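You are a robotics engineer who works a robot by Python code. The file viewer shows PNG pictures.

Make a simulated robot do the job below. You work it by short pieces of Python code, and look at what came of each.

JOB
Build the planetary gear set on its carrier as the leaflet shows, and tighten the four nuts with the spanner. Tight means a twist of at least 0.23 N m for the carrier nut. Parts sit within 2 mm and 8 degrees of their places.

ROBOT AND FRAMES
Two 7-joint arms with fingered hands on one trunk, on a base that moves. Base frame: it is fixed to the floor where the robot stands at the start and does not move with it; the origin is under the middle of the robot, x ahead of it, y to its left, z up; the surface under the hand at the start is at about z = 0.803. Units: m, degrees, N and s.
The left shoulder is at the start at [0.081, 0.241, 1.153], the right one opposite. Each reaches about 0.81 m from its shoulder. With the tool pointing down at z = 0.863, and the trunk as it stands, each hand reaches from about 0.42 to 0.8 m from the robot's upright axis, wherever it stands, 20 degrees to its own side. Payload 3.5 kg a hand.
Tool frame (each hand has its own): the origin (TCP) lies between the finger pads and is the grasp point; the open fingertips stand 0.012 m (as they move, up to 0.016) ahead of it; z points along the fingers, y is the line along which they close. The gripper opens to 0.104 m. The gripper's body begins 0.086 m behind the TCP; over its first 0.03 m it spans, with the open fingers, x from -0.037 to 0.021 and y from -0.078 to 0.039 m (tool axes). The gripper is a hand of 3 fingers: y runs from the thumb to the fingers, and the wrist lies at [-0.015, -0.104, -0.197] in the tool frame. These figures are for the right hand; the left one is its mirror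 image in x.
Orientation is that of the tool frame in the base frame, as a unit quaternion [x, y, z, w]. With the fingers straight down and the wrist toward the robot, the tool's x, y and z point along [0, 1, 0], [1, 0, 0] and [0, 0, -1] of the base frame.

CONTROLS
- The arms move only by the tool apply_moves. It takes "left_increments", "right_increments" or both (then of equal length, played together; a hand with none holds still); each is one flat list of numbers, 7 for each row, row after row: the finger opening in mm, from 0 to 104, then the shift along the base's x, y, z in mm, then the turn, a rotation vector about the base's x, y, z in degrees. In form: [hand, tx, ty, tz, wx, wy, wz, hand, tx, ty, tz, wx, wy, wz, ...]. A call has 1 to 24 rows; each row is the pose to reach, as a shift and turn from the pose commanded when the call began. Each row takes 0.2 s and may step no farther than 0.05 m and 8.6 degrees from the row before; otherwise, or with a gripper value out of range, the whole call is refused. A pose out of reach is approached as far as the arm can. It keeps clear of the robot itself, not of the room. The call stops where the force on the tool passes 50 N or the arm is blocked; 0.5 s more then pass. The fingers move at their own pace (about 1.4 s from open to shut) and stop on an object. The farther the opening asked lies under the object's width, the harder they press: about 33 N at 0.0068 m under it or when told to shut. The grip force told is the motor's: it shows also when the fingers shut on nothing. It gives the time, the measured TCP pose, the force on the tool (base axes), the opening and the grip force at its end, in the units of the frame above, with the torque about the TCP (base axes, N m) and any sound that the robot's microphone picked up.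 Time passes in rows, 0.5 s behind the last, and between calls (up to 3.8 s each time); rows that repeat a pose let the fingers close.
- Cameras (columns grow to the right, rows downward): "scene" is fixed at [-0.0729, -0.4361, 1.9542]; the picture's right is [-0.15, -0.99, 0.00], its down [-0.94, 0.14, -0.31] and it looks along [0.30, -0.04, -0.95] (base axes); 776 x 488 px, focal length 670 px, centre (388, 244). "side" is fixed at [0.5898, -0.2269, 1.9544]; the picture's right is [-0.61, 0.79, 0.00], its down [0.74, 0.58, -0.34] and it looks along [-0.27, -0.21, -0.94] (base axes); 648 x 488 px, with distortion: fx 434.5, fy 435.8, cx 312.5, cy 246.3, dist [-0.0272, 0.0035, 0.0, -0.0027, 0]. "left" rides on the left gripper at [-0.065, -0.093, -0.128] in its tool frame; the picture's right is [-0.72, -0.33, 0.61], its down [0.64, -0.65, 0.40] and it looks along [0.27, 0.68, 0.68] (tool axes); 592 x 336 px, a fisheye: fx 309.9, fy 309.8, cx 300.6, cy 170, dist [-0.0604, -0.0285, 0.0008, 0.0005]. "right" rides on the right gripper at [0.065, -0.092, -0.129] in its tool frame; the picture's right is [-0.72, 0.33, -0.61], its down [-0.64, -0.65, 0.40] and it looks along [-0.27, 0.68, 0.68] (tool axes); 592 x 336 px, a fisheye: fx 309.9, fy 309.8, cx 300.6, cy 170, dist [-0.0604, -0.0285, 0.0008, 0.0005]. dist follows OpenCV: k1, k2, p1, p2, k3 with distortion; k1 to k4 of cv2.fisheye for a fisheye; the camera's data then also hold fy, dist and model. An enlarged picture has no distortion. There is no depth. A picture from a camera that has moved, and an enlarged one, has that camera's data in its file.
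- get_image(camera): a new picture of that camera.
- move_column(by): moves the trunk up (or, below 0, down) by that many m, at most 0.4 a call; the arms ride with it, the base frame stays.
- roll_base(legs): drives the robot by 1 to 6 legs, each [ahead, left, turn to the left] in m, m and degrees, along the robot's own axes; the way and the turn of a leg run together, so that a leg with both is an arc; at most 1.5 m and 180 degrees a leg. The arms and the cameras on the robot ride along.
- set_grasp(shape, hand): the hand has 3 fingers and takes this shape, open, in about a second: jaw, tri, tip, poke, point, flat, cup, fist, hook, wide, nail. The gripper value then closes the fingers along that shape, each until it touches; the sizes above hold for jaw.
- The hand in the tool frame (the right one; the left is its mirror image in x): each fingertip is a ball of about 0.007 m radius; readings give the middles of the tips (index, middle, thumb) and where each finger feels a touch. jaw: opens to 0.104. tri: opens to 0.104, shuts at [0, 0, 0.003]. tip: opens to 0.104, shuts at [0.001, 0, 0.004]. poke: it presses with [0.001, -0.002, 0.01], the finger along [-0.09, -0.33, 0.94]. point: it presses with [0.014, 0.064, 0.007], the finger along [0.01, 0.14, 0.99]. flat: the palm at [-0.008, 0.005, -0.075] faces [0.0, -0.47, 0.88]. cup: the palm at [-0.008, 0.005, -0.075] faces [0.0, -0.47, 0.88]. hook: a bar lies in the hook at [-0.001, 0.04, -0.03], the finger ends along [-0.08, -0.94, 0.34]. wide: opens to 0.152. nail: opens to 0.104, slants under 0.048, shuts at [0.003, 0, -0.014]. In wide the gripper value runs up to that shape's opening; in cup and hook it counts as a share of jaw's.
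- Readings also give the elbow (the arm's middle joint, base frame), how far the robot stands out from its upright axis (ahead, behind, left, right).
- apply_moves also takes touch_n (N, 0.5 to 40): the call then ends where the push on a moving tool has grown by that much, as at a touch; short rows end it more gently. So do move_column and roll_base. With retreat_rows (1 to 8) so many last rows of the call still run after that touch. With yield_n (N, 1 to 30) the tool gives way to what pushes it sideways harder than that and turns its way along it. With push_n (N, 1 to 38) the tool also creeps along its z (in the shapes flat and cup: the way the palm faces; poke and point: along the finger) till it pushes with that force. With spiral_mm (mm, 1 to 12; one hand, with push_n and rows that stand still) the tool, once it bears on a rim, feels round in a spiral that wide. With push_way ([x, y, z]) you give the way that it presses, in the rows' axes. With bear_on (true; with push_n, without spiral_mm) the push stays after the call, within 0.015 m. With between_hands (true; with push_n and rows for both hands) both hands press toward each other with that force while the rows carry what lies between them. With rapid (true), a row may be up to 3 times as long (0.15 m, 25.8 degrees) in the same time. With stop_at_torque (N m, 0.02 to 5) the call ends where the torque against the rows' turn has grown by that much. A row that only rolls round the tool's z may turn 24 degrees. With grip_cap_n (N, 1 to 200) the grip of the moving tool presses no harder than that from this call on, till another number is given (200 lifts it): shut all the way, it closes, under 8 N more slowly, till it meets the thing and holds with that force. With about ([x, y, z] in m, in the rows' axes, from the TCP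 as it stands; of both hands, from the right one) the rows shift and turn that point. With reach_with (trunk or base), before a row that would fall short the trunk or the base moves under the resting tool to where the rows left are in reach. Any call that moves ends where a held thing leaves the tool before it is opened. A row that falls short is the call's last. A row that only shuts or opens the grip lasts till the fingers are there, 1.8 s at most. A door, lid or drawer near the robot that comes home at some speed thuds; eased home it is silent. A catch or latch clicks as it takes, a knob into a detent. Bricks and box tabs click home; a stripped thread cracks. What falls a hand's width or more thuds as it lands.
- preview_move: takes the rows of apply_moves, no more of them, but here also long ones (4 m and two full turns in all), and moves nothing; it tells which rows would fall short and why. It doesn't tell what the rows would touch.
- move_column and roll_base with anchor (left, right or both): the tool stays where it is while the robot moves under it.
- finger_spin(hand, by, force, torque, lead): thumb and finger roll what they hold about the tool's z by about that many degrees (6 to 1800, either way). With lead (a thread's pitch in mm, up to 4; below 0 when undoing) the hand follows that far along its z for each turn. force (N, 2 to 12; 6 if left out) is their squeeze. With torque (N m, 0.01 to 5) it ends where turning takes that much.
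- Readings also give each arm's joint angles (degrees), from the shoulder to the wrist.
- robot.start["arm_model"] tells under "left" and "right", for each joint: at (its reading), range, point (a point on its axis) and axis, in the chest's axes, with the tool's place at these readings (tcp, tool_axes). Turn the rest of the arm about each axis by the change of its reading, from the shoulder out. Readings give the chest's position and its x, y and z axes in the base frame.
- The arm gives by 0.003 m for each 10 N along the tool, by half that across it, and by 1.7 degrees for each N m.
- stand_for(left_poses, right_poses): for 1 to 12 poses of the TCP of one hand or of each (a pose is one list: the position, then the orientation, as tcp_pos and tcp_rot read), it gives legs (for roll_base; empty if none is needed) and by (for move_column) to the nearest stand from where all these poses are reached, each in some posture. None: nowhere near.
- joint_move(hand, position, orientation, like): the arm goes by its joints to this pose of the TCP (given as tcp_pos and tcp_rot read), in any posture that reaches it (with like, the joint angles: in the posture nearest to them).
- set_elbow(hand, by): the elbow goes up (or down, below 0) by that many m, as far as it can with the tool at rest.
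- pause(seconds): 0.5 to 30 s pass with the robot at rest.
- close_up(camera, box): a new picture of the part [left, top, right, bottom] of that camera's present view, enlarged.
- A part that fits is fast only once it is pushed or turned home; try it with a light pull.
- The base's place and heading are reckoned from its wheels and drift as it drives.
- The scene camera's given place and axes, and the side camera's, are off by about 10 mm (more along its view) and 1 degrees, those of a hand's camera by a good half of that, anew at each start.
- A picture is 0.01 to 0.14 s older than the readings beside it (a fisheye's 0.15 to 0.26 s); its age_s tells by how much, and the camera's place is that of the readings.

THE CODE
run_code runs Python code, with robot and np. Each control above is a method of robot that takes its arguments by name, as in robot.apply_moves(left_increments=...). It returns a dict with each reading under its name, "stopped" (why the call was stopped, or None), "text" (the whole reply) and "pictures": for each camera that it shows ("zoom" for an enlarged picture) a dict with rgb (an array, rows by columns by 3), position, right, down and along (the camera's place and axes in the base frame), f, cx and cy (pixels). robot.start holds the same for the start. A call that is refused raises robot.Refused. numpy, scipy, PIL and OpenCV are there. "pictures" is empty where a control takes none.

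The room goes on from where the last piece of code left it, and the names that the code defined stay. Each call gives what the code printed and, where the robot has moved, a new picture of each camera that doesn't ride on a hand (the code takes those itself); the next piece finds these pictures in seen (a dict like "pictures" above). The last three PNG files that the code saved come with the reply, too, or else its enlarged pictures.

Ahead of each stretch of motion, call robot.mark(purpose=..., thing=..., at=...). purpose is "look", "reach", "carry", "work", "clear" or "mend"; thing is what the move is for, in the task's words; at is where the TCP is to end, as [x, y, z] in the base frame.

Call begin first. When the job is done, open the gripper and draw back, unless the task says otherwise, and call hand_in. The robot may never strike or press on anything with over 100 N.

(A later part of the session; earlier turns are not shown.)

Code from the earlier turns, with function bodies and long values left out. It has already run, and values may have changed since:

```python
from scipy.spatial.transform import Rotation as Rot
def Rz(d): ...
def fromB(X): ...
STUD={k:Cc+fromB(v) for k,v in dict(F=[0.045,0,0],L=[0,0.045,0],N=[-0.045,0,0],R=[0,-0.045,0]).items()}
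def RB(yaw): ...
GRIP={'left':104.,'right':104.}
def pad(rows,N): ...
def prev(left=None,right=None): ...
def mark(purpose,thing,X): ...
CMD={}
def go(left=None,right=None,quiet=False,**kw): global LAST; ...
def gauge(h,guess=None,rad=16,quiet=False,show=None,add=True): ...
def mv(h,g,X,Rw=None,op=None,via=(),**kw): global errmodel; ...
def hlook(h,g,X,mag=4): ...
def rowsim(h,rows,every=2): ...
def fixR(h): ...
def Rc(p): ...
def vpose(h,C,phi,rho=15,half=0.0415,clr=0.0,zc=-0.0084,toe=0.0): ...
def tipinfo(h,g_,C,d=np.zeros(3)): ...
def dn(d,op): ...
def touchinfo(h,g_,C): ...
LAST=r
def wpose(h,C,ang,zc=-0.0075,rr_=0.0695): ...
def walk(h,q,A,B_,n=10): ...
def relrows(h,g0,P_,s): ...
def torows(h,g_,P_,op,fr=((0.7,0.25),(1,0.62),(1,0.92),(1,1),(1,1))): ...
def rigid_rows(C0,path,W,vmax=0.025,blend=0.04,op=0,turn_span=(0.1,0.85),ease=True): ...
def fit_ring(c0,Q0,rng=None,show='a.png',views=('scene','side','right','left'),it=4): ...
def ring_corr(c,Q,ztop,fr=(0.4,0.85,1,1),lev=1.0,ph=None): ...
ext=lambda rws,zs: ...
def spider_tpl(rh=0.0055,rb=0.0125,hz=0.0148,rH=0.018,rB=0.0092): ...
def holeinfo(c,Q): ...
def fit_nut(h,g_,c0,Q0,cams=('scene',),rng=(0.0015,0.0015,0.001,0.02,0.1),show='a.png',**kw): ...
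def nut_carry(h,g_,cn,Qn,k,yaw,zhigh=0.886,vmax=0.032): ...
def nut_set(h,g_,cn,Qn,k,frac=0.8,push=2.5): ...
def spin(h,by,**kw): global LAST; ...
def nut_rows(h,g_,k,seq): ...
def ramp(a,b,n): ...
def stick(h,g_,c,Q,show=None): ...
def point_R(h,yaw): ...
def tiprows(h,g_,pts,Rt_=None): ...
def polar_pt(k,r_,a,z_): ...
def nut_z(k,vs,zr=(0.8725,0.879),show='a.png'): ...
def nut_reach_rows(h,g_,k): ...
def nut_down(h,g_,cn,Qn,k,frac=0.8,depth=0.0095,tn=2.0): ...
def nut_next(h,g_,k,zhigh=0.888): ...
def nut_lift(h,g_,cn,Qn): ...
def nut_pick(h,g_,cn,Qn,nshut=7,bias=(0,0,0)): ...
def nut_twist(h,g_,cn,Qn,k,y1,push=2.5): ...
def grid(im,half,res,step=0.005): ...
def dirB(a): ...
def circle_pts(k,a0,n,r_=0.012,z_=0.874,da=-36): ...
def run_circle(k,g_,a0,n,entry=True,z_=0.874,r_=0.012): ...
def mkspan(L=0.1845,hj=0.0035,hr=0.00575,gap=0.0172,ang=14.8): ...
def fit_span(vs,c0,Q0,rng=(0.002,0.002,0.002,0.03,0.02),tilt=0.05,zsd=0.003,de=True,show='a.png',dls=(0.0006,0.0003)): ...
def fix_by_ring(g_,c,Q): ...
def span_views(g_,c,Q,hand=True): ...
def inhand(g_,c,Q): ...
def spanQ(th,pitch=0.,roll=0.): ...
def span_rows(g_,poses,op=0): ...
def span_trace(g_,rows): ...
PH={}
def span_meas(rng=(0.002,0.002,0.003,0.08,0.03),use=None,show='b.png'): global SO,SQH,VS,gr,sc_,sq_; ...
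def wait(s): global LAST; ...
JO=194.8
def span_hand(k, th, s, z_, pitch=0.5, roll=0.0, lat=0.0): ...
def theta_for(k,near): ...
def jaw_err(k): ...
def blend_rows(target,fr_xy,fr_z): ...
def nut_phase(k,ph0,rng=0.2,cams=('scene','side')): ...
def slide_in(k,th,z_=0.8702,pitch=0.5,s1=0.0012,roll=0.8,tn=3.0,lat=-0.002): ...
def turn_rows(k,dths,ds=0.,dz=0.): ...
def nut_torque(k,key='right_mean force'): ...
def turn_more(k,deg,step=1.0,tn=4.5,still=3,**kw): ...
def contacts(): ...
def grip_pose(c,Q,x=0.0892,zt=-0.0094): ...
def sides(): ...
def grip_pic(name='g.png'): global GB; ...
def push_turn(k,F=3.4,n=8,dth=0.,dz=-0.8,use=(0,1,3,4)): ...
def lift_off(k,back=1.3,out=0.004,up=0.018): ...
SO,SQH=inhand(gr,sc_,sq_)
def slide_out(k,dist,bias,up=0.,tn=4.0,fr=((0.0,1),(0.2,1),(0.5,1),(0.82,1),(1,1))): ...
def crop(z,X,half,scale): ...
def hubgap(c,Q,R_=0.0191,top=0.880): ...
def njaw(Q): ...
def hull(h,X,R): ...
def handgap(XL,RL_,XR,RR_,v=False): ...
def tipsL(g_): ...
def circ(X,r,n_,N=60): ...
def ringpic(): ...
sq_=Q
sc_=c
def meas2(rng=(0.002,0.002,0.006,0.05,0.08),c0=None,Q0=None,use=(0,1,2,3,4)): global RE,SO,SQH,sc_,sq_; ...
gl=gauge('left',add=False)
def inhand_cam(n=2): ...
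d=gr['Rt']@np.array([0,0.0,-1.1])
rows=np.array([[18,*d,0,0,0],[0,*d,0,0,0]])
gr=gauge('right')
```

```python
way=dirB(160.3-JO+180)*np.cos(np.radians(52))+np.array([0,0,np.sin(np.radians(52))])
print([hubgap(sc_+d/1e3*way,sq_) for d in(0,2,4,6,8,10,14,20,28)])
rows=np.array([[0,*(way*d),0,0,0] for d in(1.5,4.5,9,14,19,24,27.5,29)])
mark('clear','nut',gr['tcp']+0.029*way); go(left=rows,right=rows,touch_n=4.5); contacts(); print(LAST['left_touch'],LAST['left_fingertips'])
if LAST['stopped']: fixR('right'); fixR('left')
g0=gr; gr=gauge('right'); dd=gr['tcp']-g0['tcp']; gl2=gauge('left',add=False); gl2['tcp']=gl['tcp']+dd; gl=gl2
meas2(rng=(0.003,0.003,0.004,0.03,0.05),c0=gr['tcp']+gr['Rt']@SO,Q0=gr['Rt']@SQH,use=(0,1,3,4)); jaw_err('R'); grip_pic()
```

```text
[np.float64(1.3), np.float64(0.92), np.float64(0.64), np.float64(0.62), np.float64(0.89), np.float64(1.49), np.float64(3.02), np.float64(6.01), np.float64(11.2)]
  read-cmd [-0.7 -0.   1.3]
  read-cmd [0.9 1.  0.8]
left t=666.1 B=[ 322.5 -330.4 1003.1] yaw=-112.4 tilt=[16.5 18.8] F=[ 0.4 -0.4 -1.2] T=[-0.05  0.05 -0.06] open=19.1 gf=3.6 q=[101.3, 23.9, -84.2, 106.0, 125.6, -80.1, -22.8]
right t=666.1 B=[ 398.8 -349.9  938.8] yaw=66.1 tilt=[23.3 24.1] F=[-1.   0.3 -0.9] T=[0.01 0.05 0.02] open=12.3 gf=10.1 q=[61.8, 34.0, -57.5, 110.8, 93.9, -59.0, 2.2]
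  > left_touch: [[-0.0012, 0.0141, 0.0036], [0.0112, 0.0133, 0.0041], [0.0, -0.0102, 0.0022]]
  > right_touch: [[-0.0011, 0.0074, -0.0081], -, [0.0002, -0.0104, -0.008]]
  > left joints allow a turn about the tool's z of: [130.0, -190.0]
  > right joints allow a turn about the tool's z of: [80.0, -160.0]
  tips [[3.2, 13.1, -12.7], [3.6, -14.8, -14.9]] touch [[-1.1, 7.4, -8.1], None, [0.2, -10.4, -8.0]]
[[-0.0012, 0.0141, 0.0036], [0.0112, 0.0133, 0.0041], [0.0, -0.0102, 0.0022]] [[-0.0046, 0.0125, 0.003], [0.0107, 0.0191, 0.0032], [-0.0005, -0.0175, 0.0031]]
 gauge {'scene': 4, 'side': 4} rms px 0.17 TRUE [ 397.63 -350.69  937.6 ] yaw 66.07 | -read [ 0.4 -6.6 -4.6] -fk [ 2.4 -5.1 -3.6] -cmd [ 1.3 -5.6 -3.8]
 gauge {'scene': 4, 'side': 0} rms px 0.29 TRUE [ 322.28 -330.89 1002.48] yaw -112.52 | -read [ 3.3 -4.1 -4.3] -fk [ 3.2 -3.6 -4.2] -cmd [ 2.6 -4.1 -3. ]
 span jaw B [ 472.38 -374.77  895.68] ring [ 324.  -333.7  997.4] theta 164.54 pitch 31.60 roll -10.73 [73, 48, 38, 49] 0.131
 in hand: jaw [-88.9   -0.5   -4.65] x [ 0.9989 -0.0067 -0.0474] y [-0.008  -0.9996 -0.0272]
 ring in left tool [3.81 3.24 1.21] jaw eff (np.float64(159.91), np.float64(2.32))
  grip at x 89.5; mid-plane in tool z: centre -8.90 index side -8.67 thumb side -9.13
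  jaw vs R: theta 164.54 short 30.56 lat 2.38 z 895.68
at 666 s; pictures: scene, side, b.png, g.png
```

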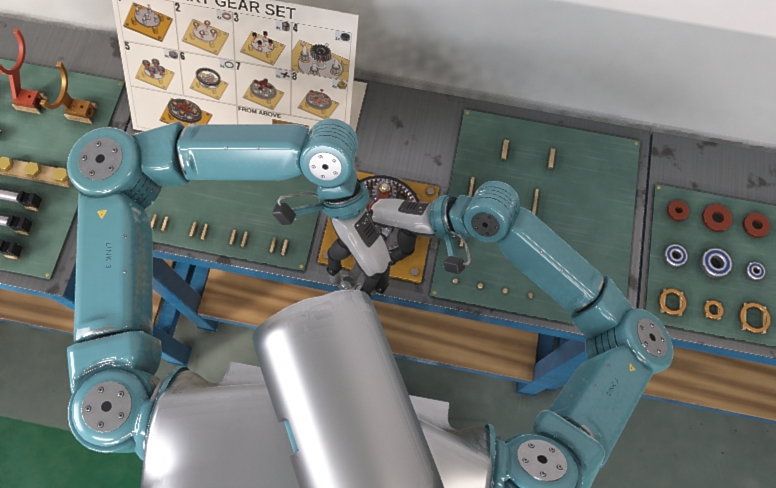

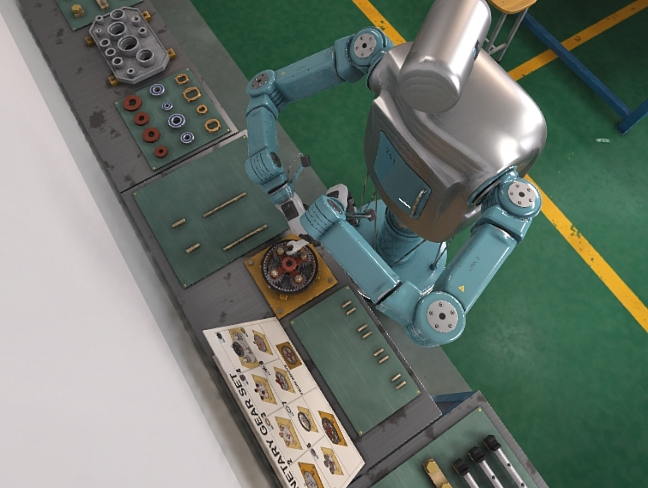

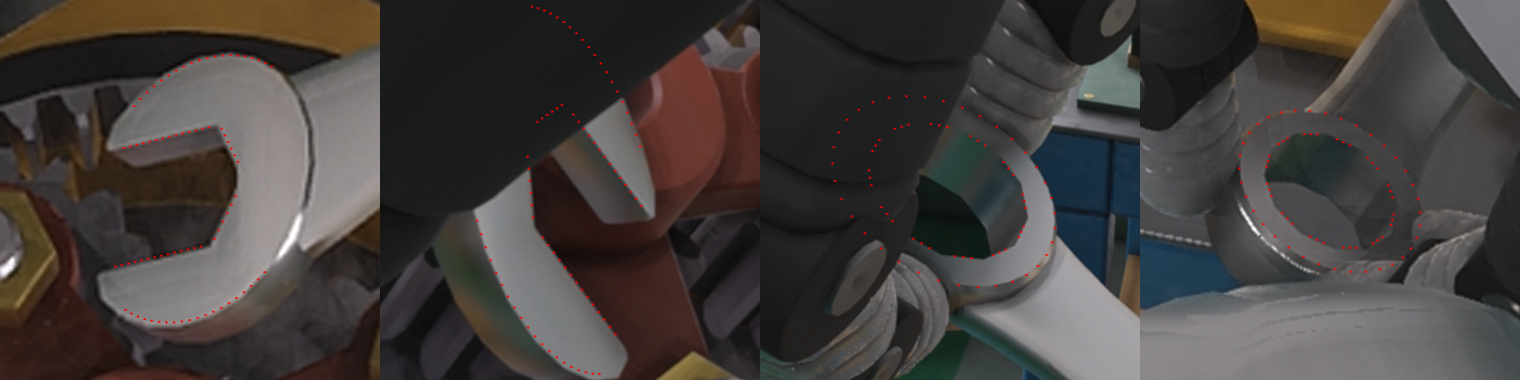

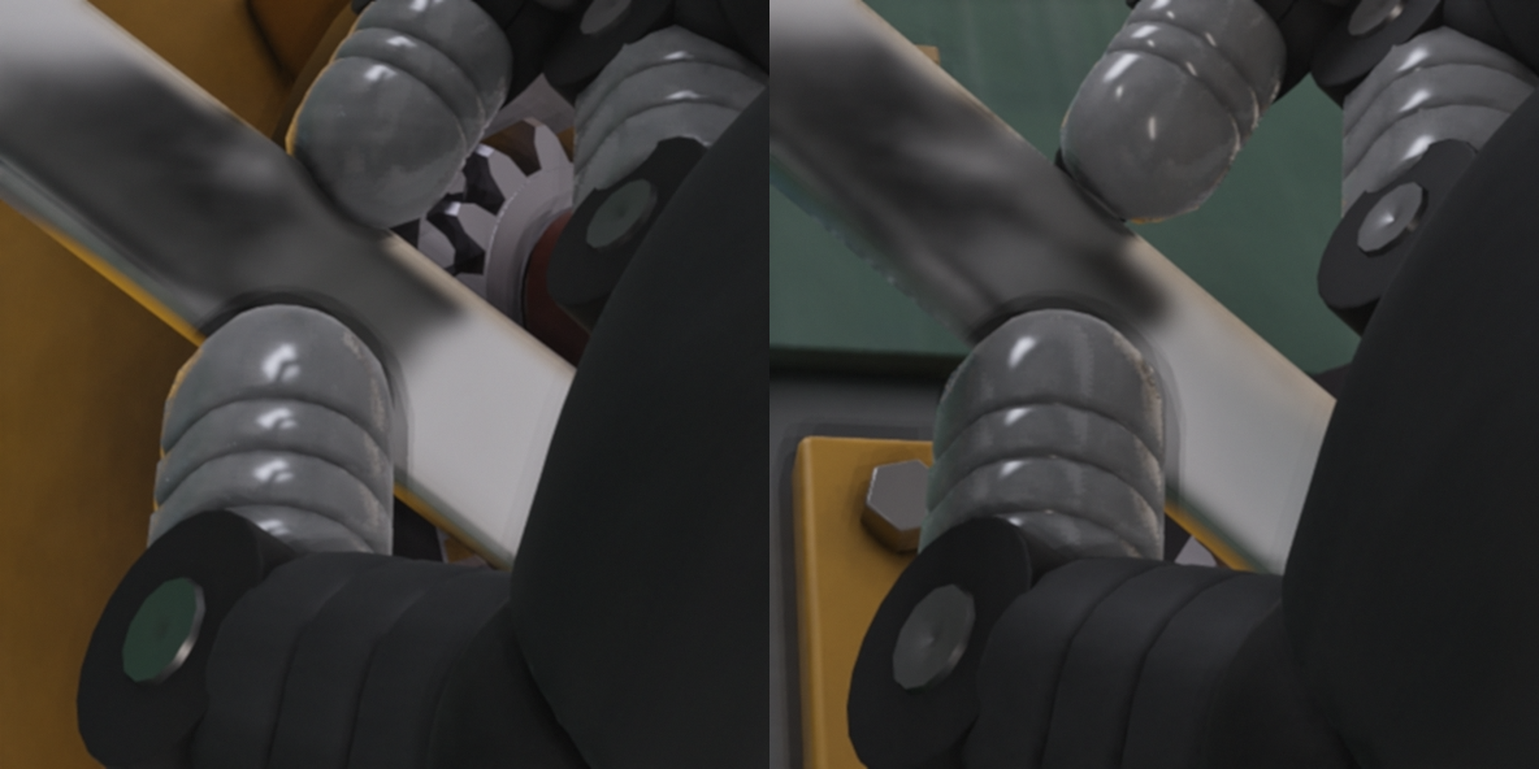

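```python
PH['N']=nut_phase('N',PH['N'],0.15,cams=('side',)) if False else PH['N']
thN=theta_for('N',178); print(thN)
Xn,Rn=span_hand('N',thN,0.029,0.8765,pitch=2.5,roll=0.3,lat=-0.002)
rw=span_rows(gr,[(Xn,Rn)])[0]; print(np.round(rw,1))
# path by the jaw: keep it high until it has passed the stud
cN=Xn+Rn@SO; Qn=Rn@SQH; rv=Rot.from_matrix(Qn@sq_.T).as_rotvec()
fr=[0.04,0.15,0.32,0.5,0.68,0.84,0.95,1,1]; fz=[-0.05,-0.15,-0.2,-0.15,0,0.3,0.65,0.92,1]
poses=[]
for a,b in zip(fr,fz):
    Q=Rot.from_rotvec(rv*a).as_matrix()@sq_; c=sc_+(cN-sc_)*np.array([a,a,b]); Rt_=Q@SQH.T; poses.append((c-Rt_@SO,Rt_))
rowsR=np.vstack([np.zeros((5,7)),span_rows(gr,poses)]); span_trace(gr,rowsR[5:]); rowsim('right',rowsR[5:],2)
# left
pL,RLc=CMD['left']; w1=(0.036*sq_[:,0]+0.018*sq_[:,2])
cur_true=gl['tcp']
park=fromB(np.array([0.43,-0.024,0.96])); Rpark=RB(-45)
Rm=Rot.from_matrix(Rpark@RLc.T).as_rotvec()
GRIP['left']=46.
rowsL=mv('left',gl,park,Rpark,op=80,via=[(cur_true+w1,RLc,46,0.015),(fromB(np.array([0.325,-0.21,1.035])),Rot.from_rotvec(Rm*0.25).as_matrix()@RLc,56,0.08)])
GRIP['left']=0.
rowsL=np.vstack([[46,0,0,0,0,0,0],rowsL]); print(np.round(rowsL)); prev(left=rowsL,right=rowsR)
N_=max(len(rowsL),len(rowsR)); A=pad(rowsL,N_); B_=pad(rowsR,N_)
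rot=lambda r_:Rot.from_rotvec(np.radians(r_[4:])).as_matrix()
print([handgap(gl['tcp']+a[1:4]/1e3,rot(a)@gl['Rt'],gr['tcp']+b[1:4]/1e3,rot(b)@gr['Rt']) for a,b in zip(np.reshape(A,(-1,7)),np.reshape(B_,(-1,7)))])
```

```text
177.78402231554412
[  0.  -54.   34.8 -65.2 -25.6 -21.4  16.8]
  tcp [ 395. -350.  937.] jaw [ 470. -373.  897.] ring [ 320. -333.  995.]
  tcp [ 386. -347.  933.] jaw [ 465. -370.  898.] ring [ 308. -331.  987.]
  tcp [ 374. -344.  926.] jaw [ 457. -364.  899.] ring [ 291. -330.  972.]
  tcp [ 363. -341.  917.] jaw [ 448. -358.  898.] ring [ 275. -329.  954.]
  tcp [ 352. -339.  905.] jaw [ 439. -352.  895.] ring [ 260. -330.  934.]
  tcp [ 343. -337.  892.] jaw [ 432. -346.  890.] ring [ 249. -331.  913.]
  tcp [ 337. -337.  881.] jaw [ 426. -343.  884.] ring [ 242. -333.  896.]
  tcp [ 335. -336.  874.] jaw [ 424. -341.  879.] ring [ 240. -334.  887.]
  tcp [ 335. -336.  872.] jaw [ 424. -341.  877.] ring [ 240. -334.  885.]
   [ 62  34 -58 111  93 -59   2] [ 0.31 -0.75  1.  ] 0.0
   [ 64  33 -62 117  85 -61   3] [ 0.32 -0.74  1.01] 0.0
   [ 67  30 -68 123  74 -64   5] [ 0.32 -0.73  1.01] 0.0
   [ 67  28 -73 126  64 -67   5] [ 0.33 -0.72  1.01] 0.0
   [ 66  28 -75 126  62 -67   5] [ 0.33 -0.71  1.01] 0.0
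[[ 46.   0.   0.   0.   0.   0.   0.]
 [ 46.  -9.   4.  16.   0.   0.   0.]
 [ 48.  -8.  27.  35.  -1.  -1.   3.]
 [ 51.  14.  63.  35.  -2.  -3.   9.]
 [ 55.  38.  97.  31.  -3.  -5.  15.]
 [ 59.  63. 126.  24.  -4.  -8.  22.]
 [ 62.  87. 149.  14.  -5. -10.  29.]
 [ 66. 111. 170.   4.  -7. -13.  36.]
 [ 69. 135. 191.  -7.  -8. -16.  43.]
 [ 73. 158. 211. -18.  -9. -18.  50.]
 [ 76. 182. 231. -29. -11. -21.  57.]
 [ 79. 198. 245. -36. -12. -22.  62.]
 [ 80. 205. 251. -40. -12. -23.  64.]
 [ 80. 206. 252. -40. -12. -23.  65.]]
14 rows: every row is in reach
left fingertips at the last pose, as now bent (base frame): [[0.397, -0.176, 0.963], [0.414, -0.175, 0.962], [0.389, -0.147, 0.963]]
right fingertips at the last pose, as now bent (base frame): [[0.204, -0.411, 0.891], [0.208, -0.431, 0.935], [0.193, -0.437, 0.892]]
[30, 34, 64, 81, 75, 80, 100, 115, 138, 167, 196, 218, 228, 231]
at 666 s; pictures: scene, side
```

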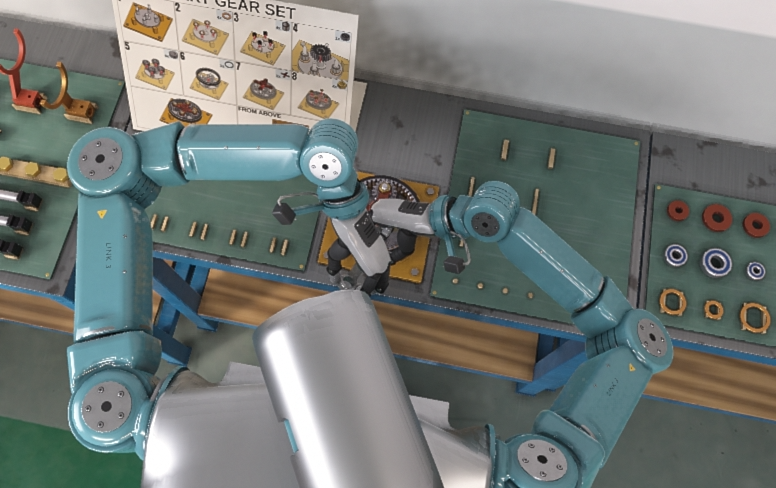

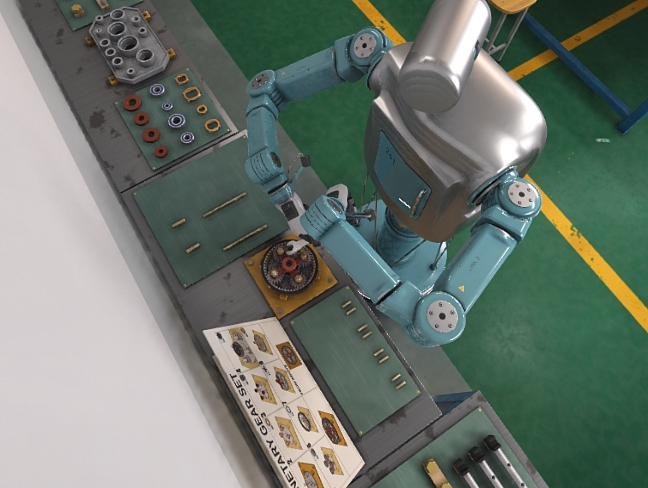

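```python
rowsR2=np.vstack([np.zeros((4,7)),rowsR[5:]])
mark('carry','spanner',Xn); go(left=rowsL,right=rowsR2); contacts()
span_meas(rng=(0.003,0.003,0.006,0.06,0.06),use=[0,1,3,4]); jaw_err('N'); print(njaw(sq_)); sides(); grip_pic()
PH['N']=nut_phase('N',PH['N'],0.15); print(theta_for('N',178))
```

```text
read-cmd [-1.4  2.6 -0.1]
  read-cmd [ 0.5 -1.1  1. ]
left t=670.2 B=[429.4 -21.8 961.2] yaw=-45.3 tilt=[-0.   0.3] F=[-0.1 -0.4 -0.1] T=[ 0.01  0.01 -0.01] open=79.9 gf=0.0 q=[91.2, 88.7, -80.2, 119.5, 101.9, -56.0, -18.8]
right t=670.2 B=[ 336.4 -337.3  873.9] yaw=87.3 tilt=[ 1.9 -0.4] F=[-0.5  1.4 -1.5] T=[ 0.    0.   -0.01] open=12.4 gf=9.8 q=[65.9, 27.6, -74.2, 126.7, 61.2, -67.4, 5.1]
  > right_touch: [[-0.0011, 0.008, -0.0078], -, [-0.0003, -0.0103, -0.0073]]
  > left joints allow a turn about the tool's z of: [170.0, -160.0]
  > right joints allow a turn about the tool's z of: [20.0, -200.0]
  tips [[3.2, 13.1, -12.7], [1.9, -15.1, -15.9]] touch [[-1.1, 8.0, -7.8], None, [-0.3, -10.3, -7.3]]
 gauge {'scene': 4, 'side': 4} rms px 0.16 TRUE [ 335.57 -336.15  874.39] yaw 87.3 | -read [ 1.3 -4.5 -2.7] -fk [ 1.2 -5.4 -3.7] -cmd [ 1.8 -5.6 -1.7]
 span jaw B [ 424.55 -340.6   882.  ] ring [ 240.2 -334.4  884.9] theta 178.06 pitch 0.91 roll -0.94 [59, 76, 51, 61] 0.171
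 in hand: jaw [-89.11   0.01  -7.31] x [ 0.9997 -0.0129 -0.0196] y [-0.0132 -0.9998 -0.0167]
  jaw vs N: theta 178.06 short 28.89 lat -1.66 z 882.00
(np.float64(178.08), np.float64(0.68))
  grip at x 89.6; mid-plane in tool z: centre -9.07 index side -8.93 thumb side -9.21
 nut N [-0.1   0.05 -5.99] phase 13.08 ([54, 54], 0.081)
177.8831075350938
at 670 s; pictures: scene, side, b.png, g.png
```

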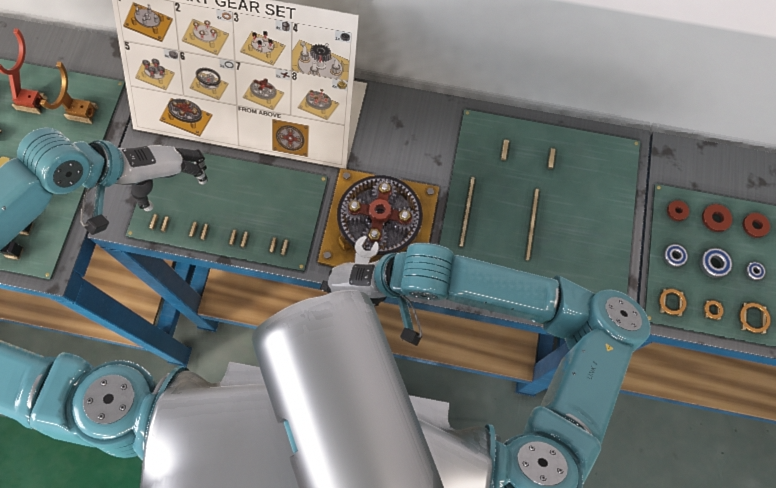

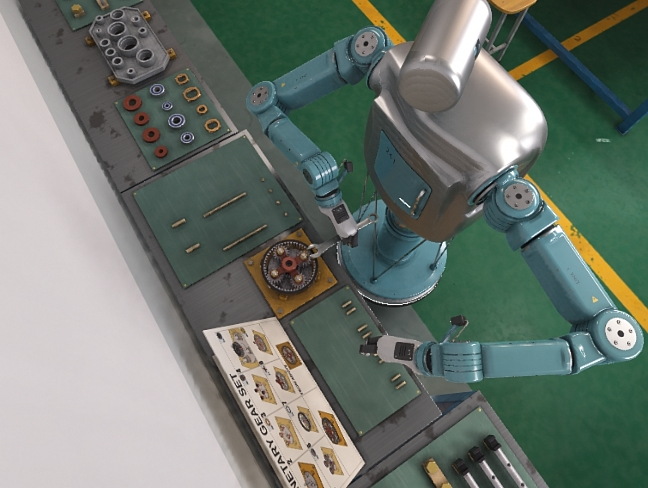

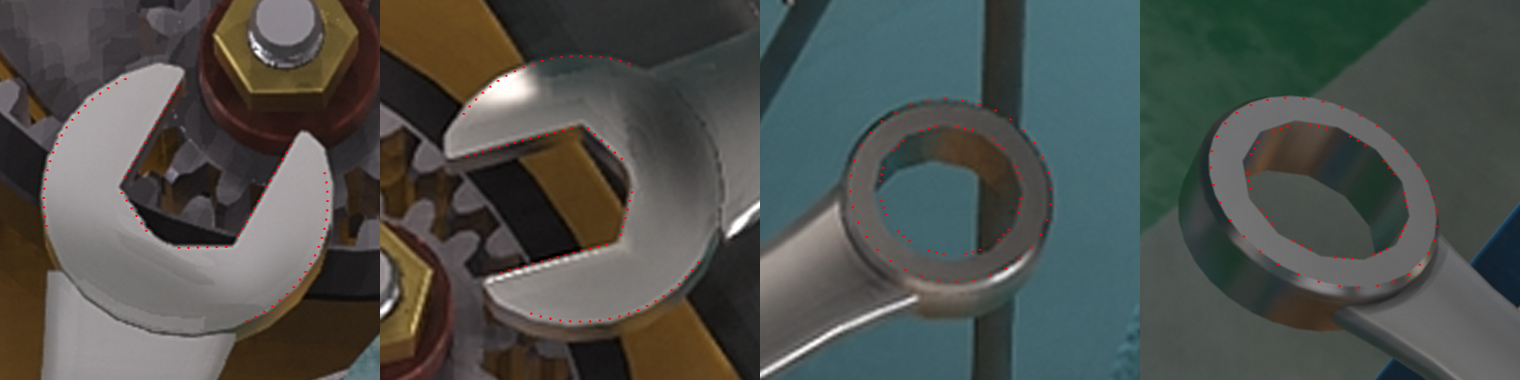

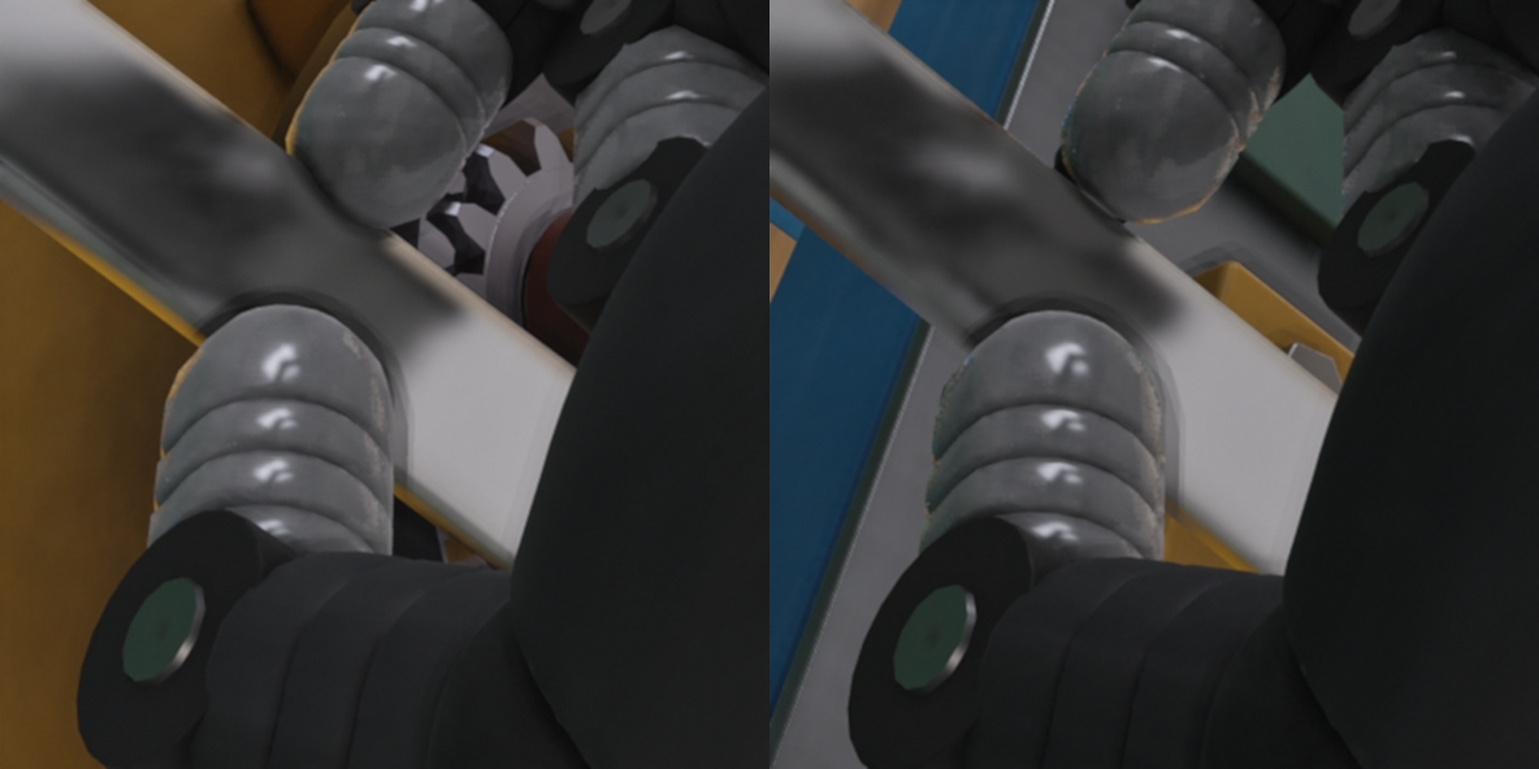

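```python
thN=theta_for('N',178)
tg=span_hand('N',thN,0.0225,0.8705,pitch=2.5,roll=0.3,lat=-0.0015)
rows=blend_rows(tg,[0.3,0.7,0.95,1],[0.35,0.8,0.98,1]); print(np.round(rows[-1],1))
mark('reach','nut',tg[0]); go(right=rows); contacts()
span_meas(rng=(0.002,0.002,0.003,0.04,0.04),use=[0,1,3,4]); jaw_err('N'); print(njaw(sq_)); sides()
```

```text
[ 0.   5.2 -3.4 -8.2 -0.   1.6 -0.2]
  read-cmd [ 0.1 -0.1  0.8]
right t=671.5 B=[ 341.9 -337.6  865.5] yaw=87.4 tilt=[1.6 1. ] F=[-0.1 -0.6 -0.3] T=[-0.    0.03  0.02] open=12.4 gf=10.6 q=[65.3, 27.8, -74.3, 124.3, 62.9, -66.3, 2.8]
  > right_touch: [[-0.0007, 0.0088, -0.0074], -, [0.0003, -0.0102, -0.0083]]
  > right joints allow a turn about the tool's z of: [30.0, -190.0]
  tips [[3.2, 13.1, -12.7], [1.9, -15.1, -15.9]] touch [[-0.7, 8.8, -7.4], None, [0.3, -10.2, -8.3]]
 gauge {'scene': 4, 'side': 4} rms px 0.11 TRUE [ 340.93 -338.09  865.32] yaw 87.29 | -read [ 1.  -6.1 -3.4] -fk [ 1.7 -6.2 -3.9] -cmd [ 1.1 -6.2 -2.6]
 span jaw B [ 430.31 -342.36  870.75] ring [ 246.1 -336.1  877.6] theta 178.04 pitch 2.14 roll -0.49 [60, 70, 56, 55] 0.196
 in hand: jaw [-89.34   0.1   -7.38] x [ 0.9998 -0.0122 -0.0157] y [-0.0125 -0.9998 -0.0174]
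  jaw vs N: theta 178.04 short 22.86 lat -1.69 z 870.75
(np.float64(178.06), np.float64(-0.07))
  grip at x 89.9; mid-plane in tool z: centre -8.80 index side -8.65 thumb side -8.95
at 672 s; pictures: scene, side, b.png
```

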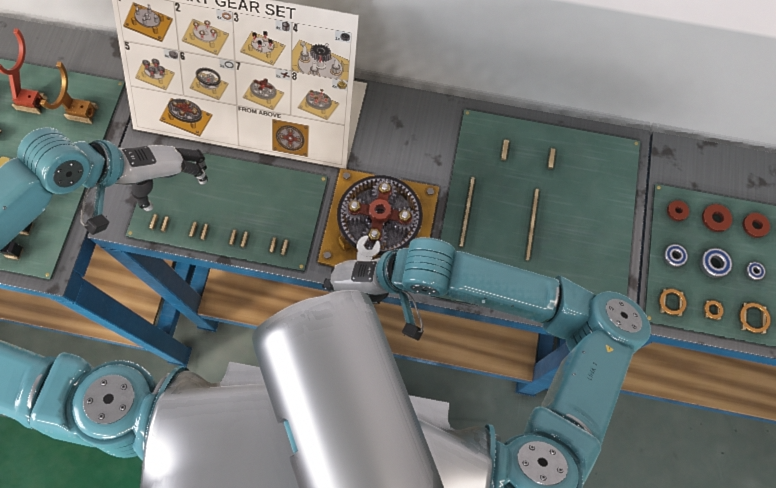

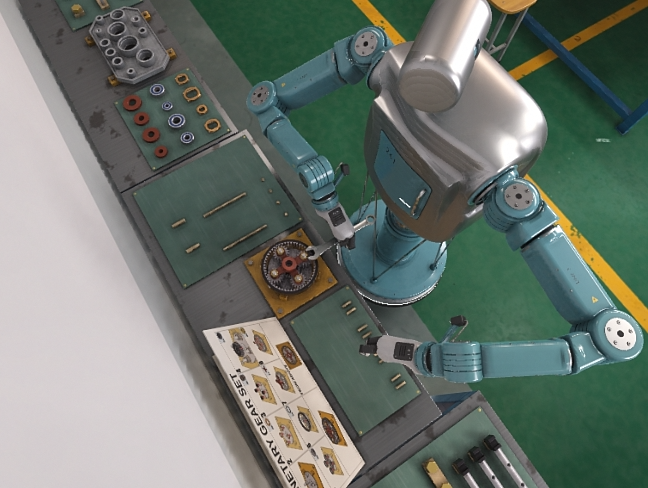

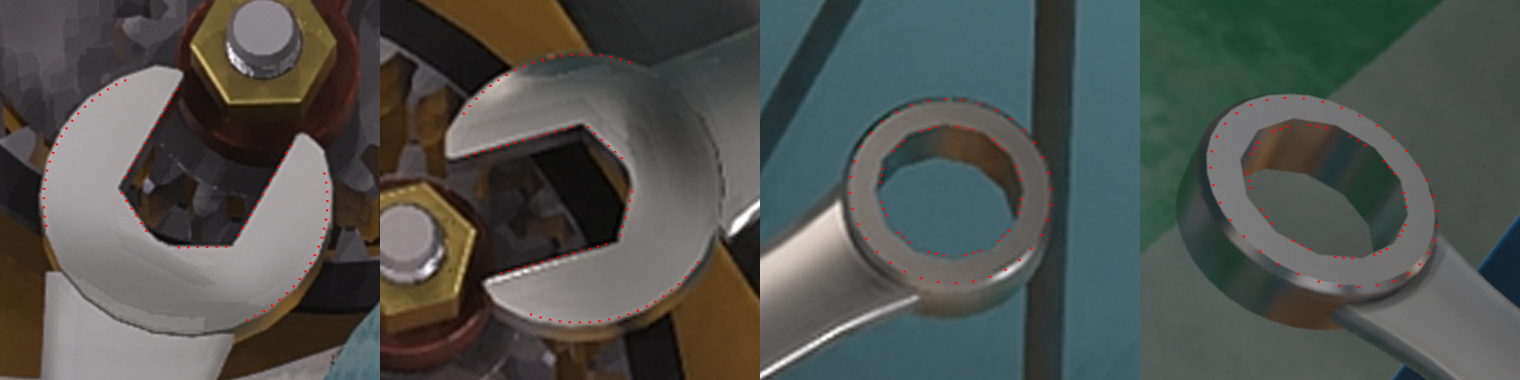

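```python
slide_in('N',thN,z_=0.8704,pitch=2.5,roll=0.3,lat=-0.0015,s1=0.0010); print(njaw(sq_)); sides(); nut_phase('N',PH['N'],0.2)
```

```text
jaw vs N: theta 178.04 short 22.86 lat -1.69 z 870.75
  read-cmd [-2.6 -0.   0.7]
right t=673.5 B=[ 360.5 -342.3  865.6] yaw=87.4 tilt=[1.4 1.5] F=[-2.7  0.5 -1.6] T=[ 0.01 -0.03  0.06] open=12.4 gf=9.8 q=[66.3, 28.4, -73.2, 120.2, 67.0, -65.3, -1.8]
  > right_touch: [[-0.001, 0.0084, -0.0075], -, [-0.0004, -0.0099, -0.0077]]
  > right joints allow a turn about the tool's z of: [80.0, -180.0]
  tips [[3.2, 13.1, -12.7], [1.9, -15.1, -15.9]] touch [[-1.0, 8.4, -7.5], None, [-0.4, -9.9, -7.7]]
 gauge {'scene': 4, 'side': 4} rms px 0.1 TRUE [ 361.86 -343.11  865.07] yaw 87.27 | -read [ 3.3 -6.6 -3.7] -fk [ 1.5 -5.8 -3.8] -cmd [ 0.7 -6.6 -3. ]
 span jaw B [ 451.2  -346.9   869.74] ring [ 267.  -341.7  878.6] theta 178.39 pitch 2.75 roll 2.63 [43, 79, 0, 65] 0.101
 in hand: jaw [-89.25   0.58  -7.25] x [ 0.9996 -0.0184 -0.0194] y [-0.0197 -0.9974 -0.0695]
  jaw vs N: theta 178.39 short 1.55 lat -0.01 z 869.74
(np.float64(178.53), np.float64(-3.25))
  grip at x 89.8; mid-plane in tool z: centre -8.99 index side -8.40 thumb side -9.58
 nut N [-0.06  0.07 -5.81] phase 13.02 ([45, 47], 0.079)
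at 674 s; pictures: scene, side, b.png
```

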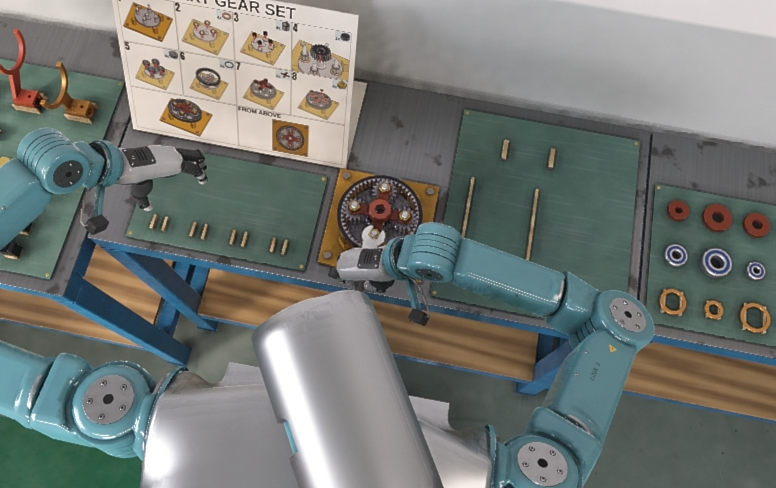

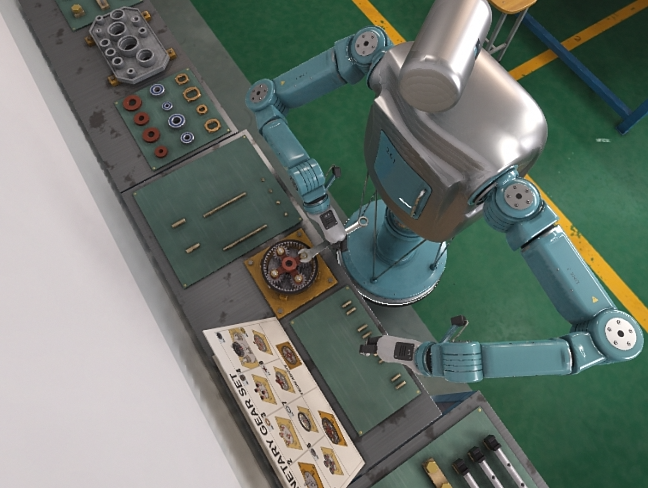

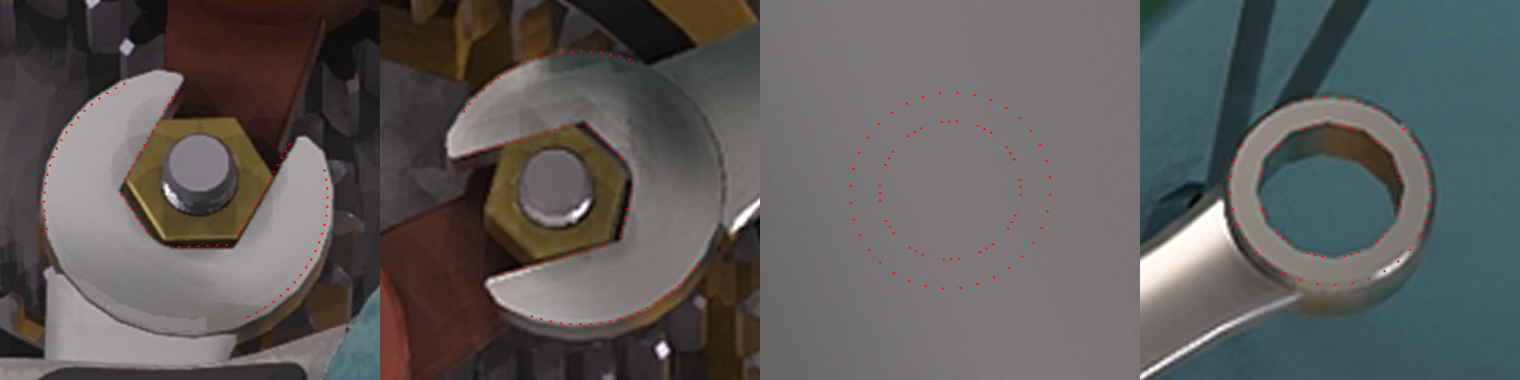

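```python
def turn2(k,deg,ds=0.,dz=0.,step=3.0,still=2,tn=6.5,ease_in=True,dry=False,use=(0,1,3,4),lag=43.4,**kw):
    th,s,lat=jaw_err(k); n=int(np.ceil(deg/step)); a=deg*np.arange(1,n+1)/n
    if ease_in: a=np.r_[a[0]*0.4,a]
    poses=[]; r0=gr['tcp']-STUD[k]; L_=np.linalg.norm(r0[:2]); nrm_=dirB(th-JO+90)
    for i,x in enumerate(a):
        b=min(1,(i+1)/3); z_=dz*x/deg; Q=Rz(-x)
        Pq=Rot.from_rotvec(z_/L_*nrm_).as_matrix()
        poses.append((STUD[k]+Q@(r0+ds*b*dirB(th-JO))+[0,0,z_],Q@Pq@gr['Rt']))
    rows=span_rows(gr,poses); rows=np.vstack([rows]+[rows[-1:]]*still)
    if dry: rowsim('right',rows,4); prev(right=rows); return
    mark('work','nut',poses[-1][0]); go(right=rows,touch_n=tn,**kw); contacts()
    if LAST['stopped']: fixR('right')
    span_meas(rng=(0.003,0.003,0.003,0.05,0.04),use=list(use)); th,_,_=jaw_err(k); print(njaw(sq_)); sides(); ph=nut_phase(k,th-lag,0.12); print('  mean',LAST.get('right_mean force')); nut_torque(k); grip_pic(); return ph
span_meas(rng=(0.001,0.001,0.002,0.02,0.05),use=[0,1,3,4]); sides()
turn2('N',76,ds=-0.0012,dz=-0.005,step=3.8,dry=True)
```

```text
gauge {'scene': 4, 'side': 4} rms px 0.1 TRUE [ 361.86 -343.11  865.07] yaw 87.27 | -read [ 3.3 -6.6 -3.7] -fk [ 1.5 -5.8 -3.8] -cmd [ 0.7 -6.6 -3. ]
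 span jaw B [ 451.02 -347.24  868.73] ring [ 266.9 -341.6  878.9] theta 178.25 pitch 3.17 roll 2.35 [50, 80, 67, 41] 0.144
 in hand: jaw [-89.11   0.21  -6.24] x [ 0.9995 -0.0159 -0.0267] y [-0.0176 -0.9978 -0.0645]
  grip at x 89.7; mid-plane in tool z: centre -8.64 index side -8.09 thumb side -9.19
  jaw vs N: theta 178.25 short 1.63 lat -0.39 z 868.73
   [ 66  28 -73 120  65 -66   1] [ 0.33 -0.71  1.01] 0.0
   [ 64  23 -74 122  51 -70  20] [ 0.33 -0.69  0.99] 0.0
   [ 62  16 -75 121  37 -79  37] [ 0.33 -0.66  0.98] 0.0
   [ 61   9 -75 117  27 -88  50] [ 0.33 -0.62  0.97] 0.0
   [ 61   2 -75 110  20 -96  61] [ 0.33 -0.58  0.97] 0.0
   [  61   -4  -75  101   14 -103   70] [ 0.33 -0.55  0.97] 0.0
   [  61   -4  -75  101   14 -103   70] [ 0.33 -0.55  0.97] 0.0
23 rows: every row is in reach
right fingertips at the last pose, as now bent (base frame): [[0.338, -0.38, 0.878], [0.32, -0.389, 0.923], [0.31, -0.377, 0.879]]
at 674 s; pictures: scene, side, b.png
```

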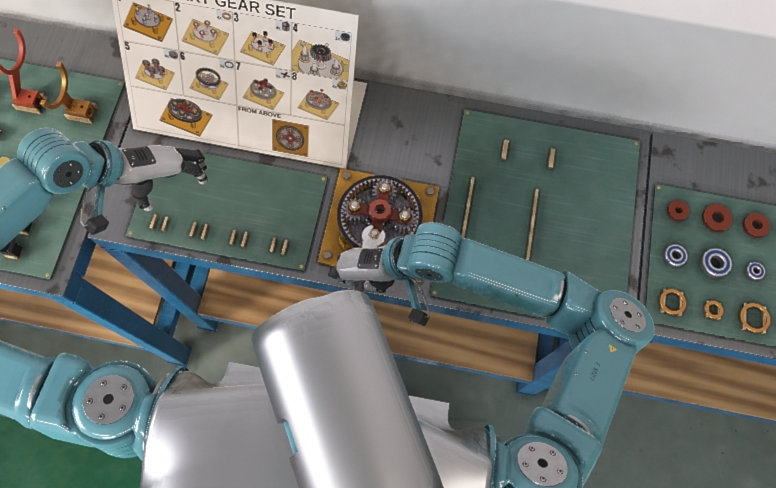

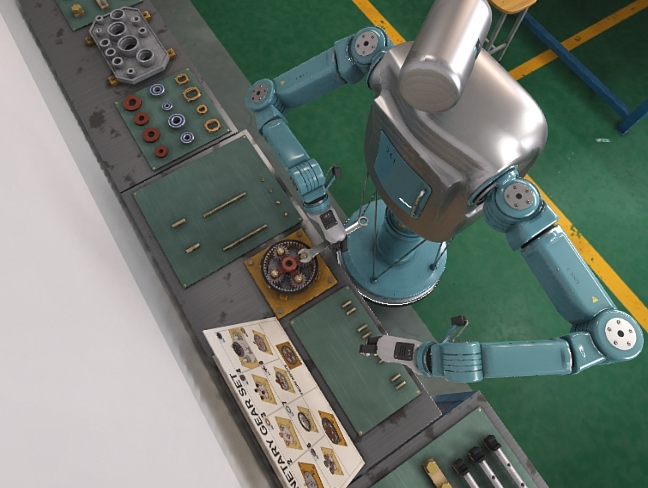

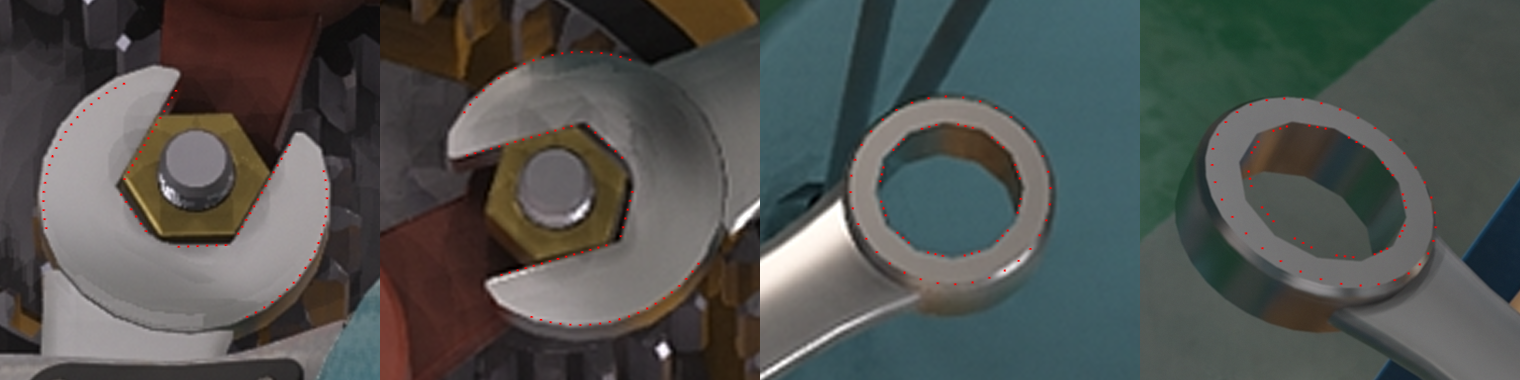

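```python
ph=turn2('N',42,ds=-0.0012,dz=-0.0018,step=3.0)
```

```text
jaw vs N: theta 178.25 short 1.63 lat -0.39 z 868.73
  read-cmd [-0.1 -1.3  1. ]
right t=677.1 B=[ 388.7 -282.9  863.9] yaw=44.9 tilt=[ 1.  -0.1] F=[ 0.9 -2.5 -1.4] T=[-0.    0.04  0.03] open=12.6 gf=10.1 q=[61.6, 11.3, -74.8, 118.4, 29.7, -86.0, 47.6]
  > right_touch: [[-0.0003, 0.0087, -0.0082], -, [0.0, -0.0094, -0.0081]]
  > right joints allow a turn about the tool's z of: [40.0, -180.0]
  tips [[3.9, 12.6, -14.0], [3.1, -15.1, -13.9]] touch [[-0.3, 8.7, -8.2], None, [0.0, -9.4, -8.1]]
 gauge {'scene': 4, 'side': 4} rms px 0.15 TRUE [ 388.81 -282.64  864.85] yaw 44.92 | -read [ 1.5 -6.  -2.5] -fk [ 1.  -5.8 -3.5] -cmd [ 1.5 -7.3 -1.6]
 span jaw B [ 451.61 -345.22  868.84] ring [ 318.8 -217.4  876.9] theta 136.10 pitch 2.50 roll -1.44 [59, 69, 65, 62] 0.141
 in hand: jaw [-88.6    0.33  -5.08] x [ 0.9993 -0.02   -0.0315] y [-0.0196 -0.9998  0.0102]
  jaw vs N: theta 136.10 short 2.37 lat 0.17 z 868.84
(np.float64(136.08), np.float64(0.76))
  grip at x 89.2; mid-plane in tool z: centre -7.89 index side -7.97 thumb side -7.80
 nut N [-0.08  0.03 -6.03] phase -26.87 ([41, 47], 0.099)
  mean [0.11, -3.47, -1.48]
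  force tang 1.36 radial -3.19 z -1.48; r x F 0.124 + T 0.03 = 0.154 N m
at 677 s; pictures: scene, side, b.png, g.png
```

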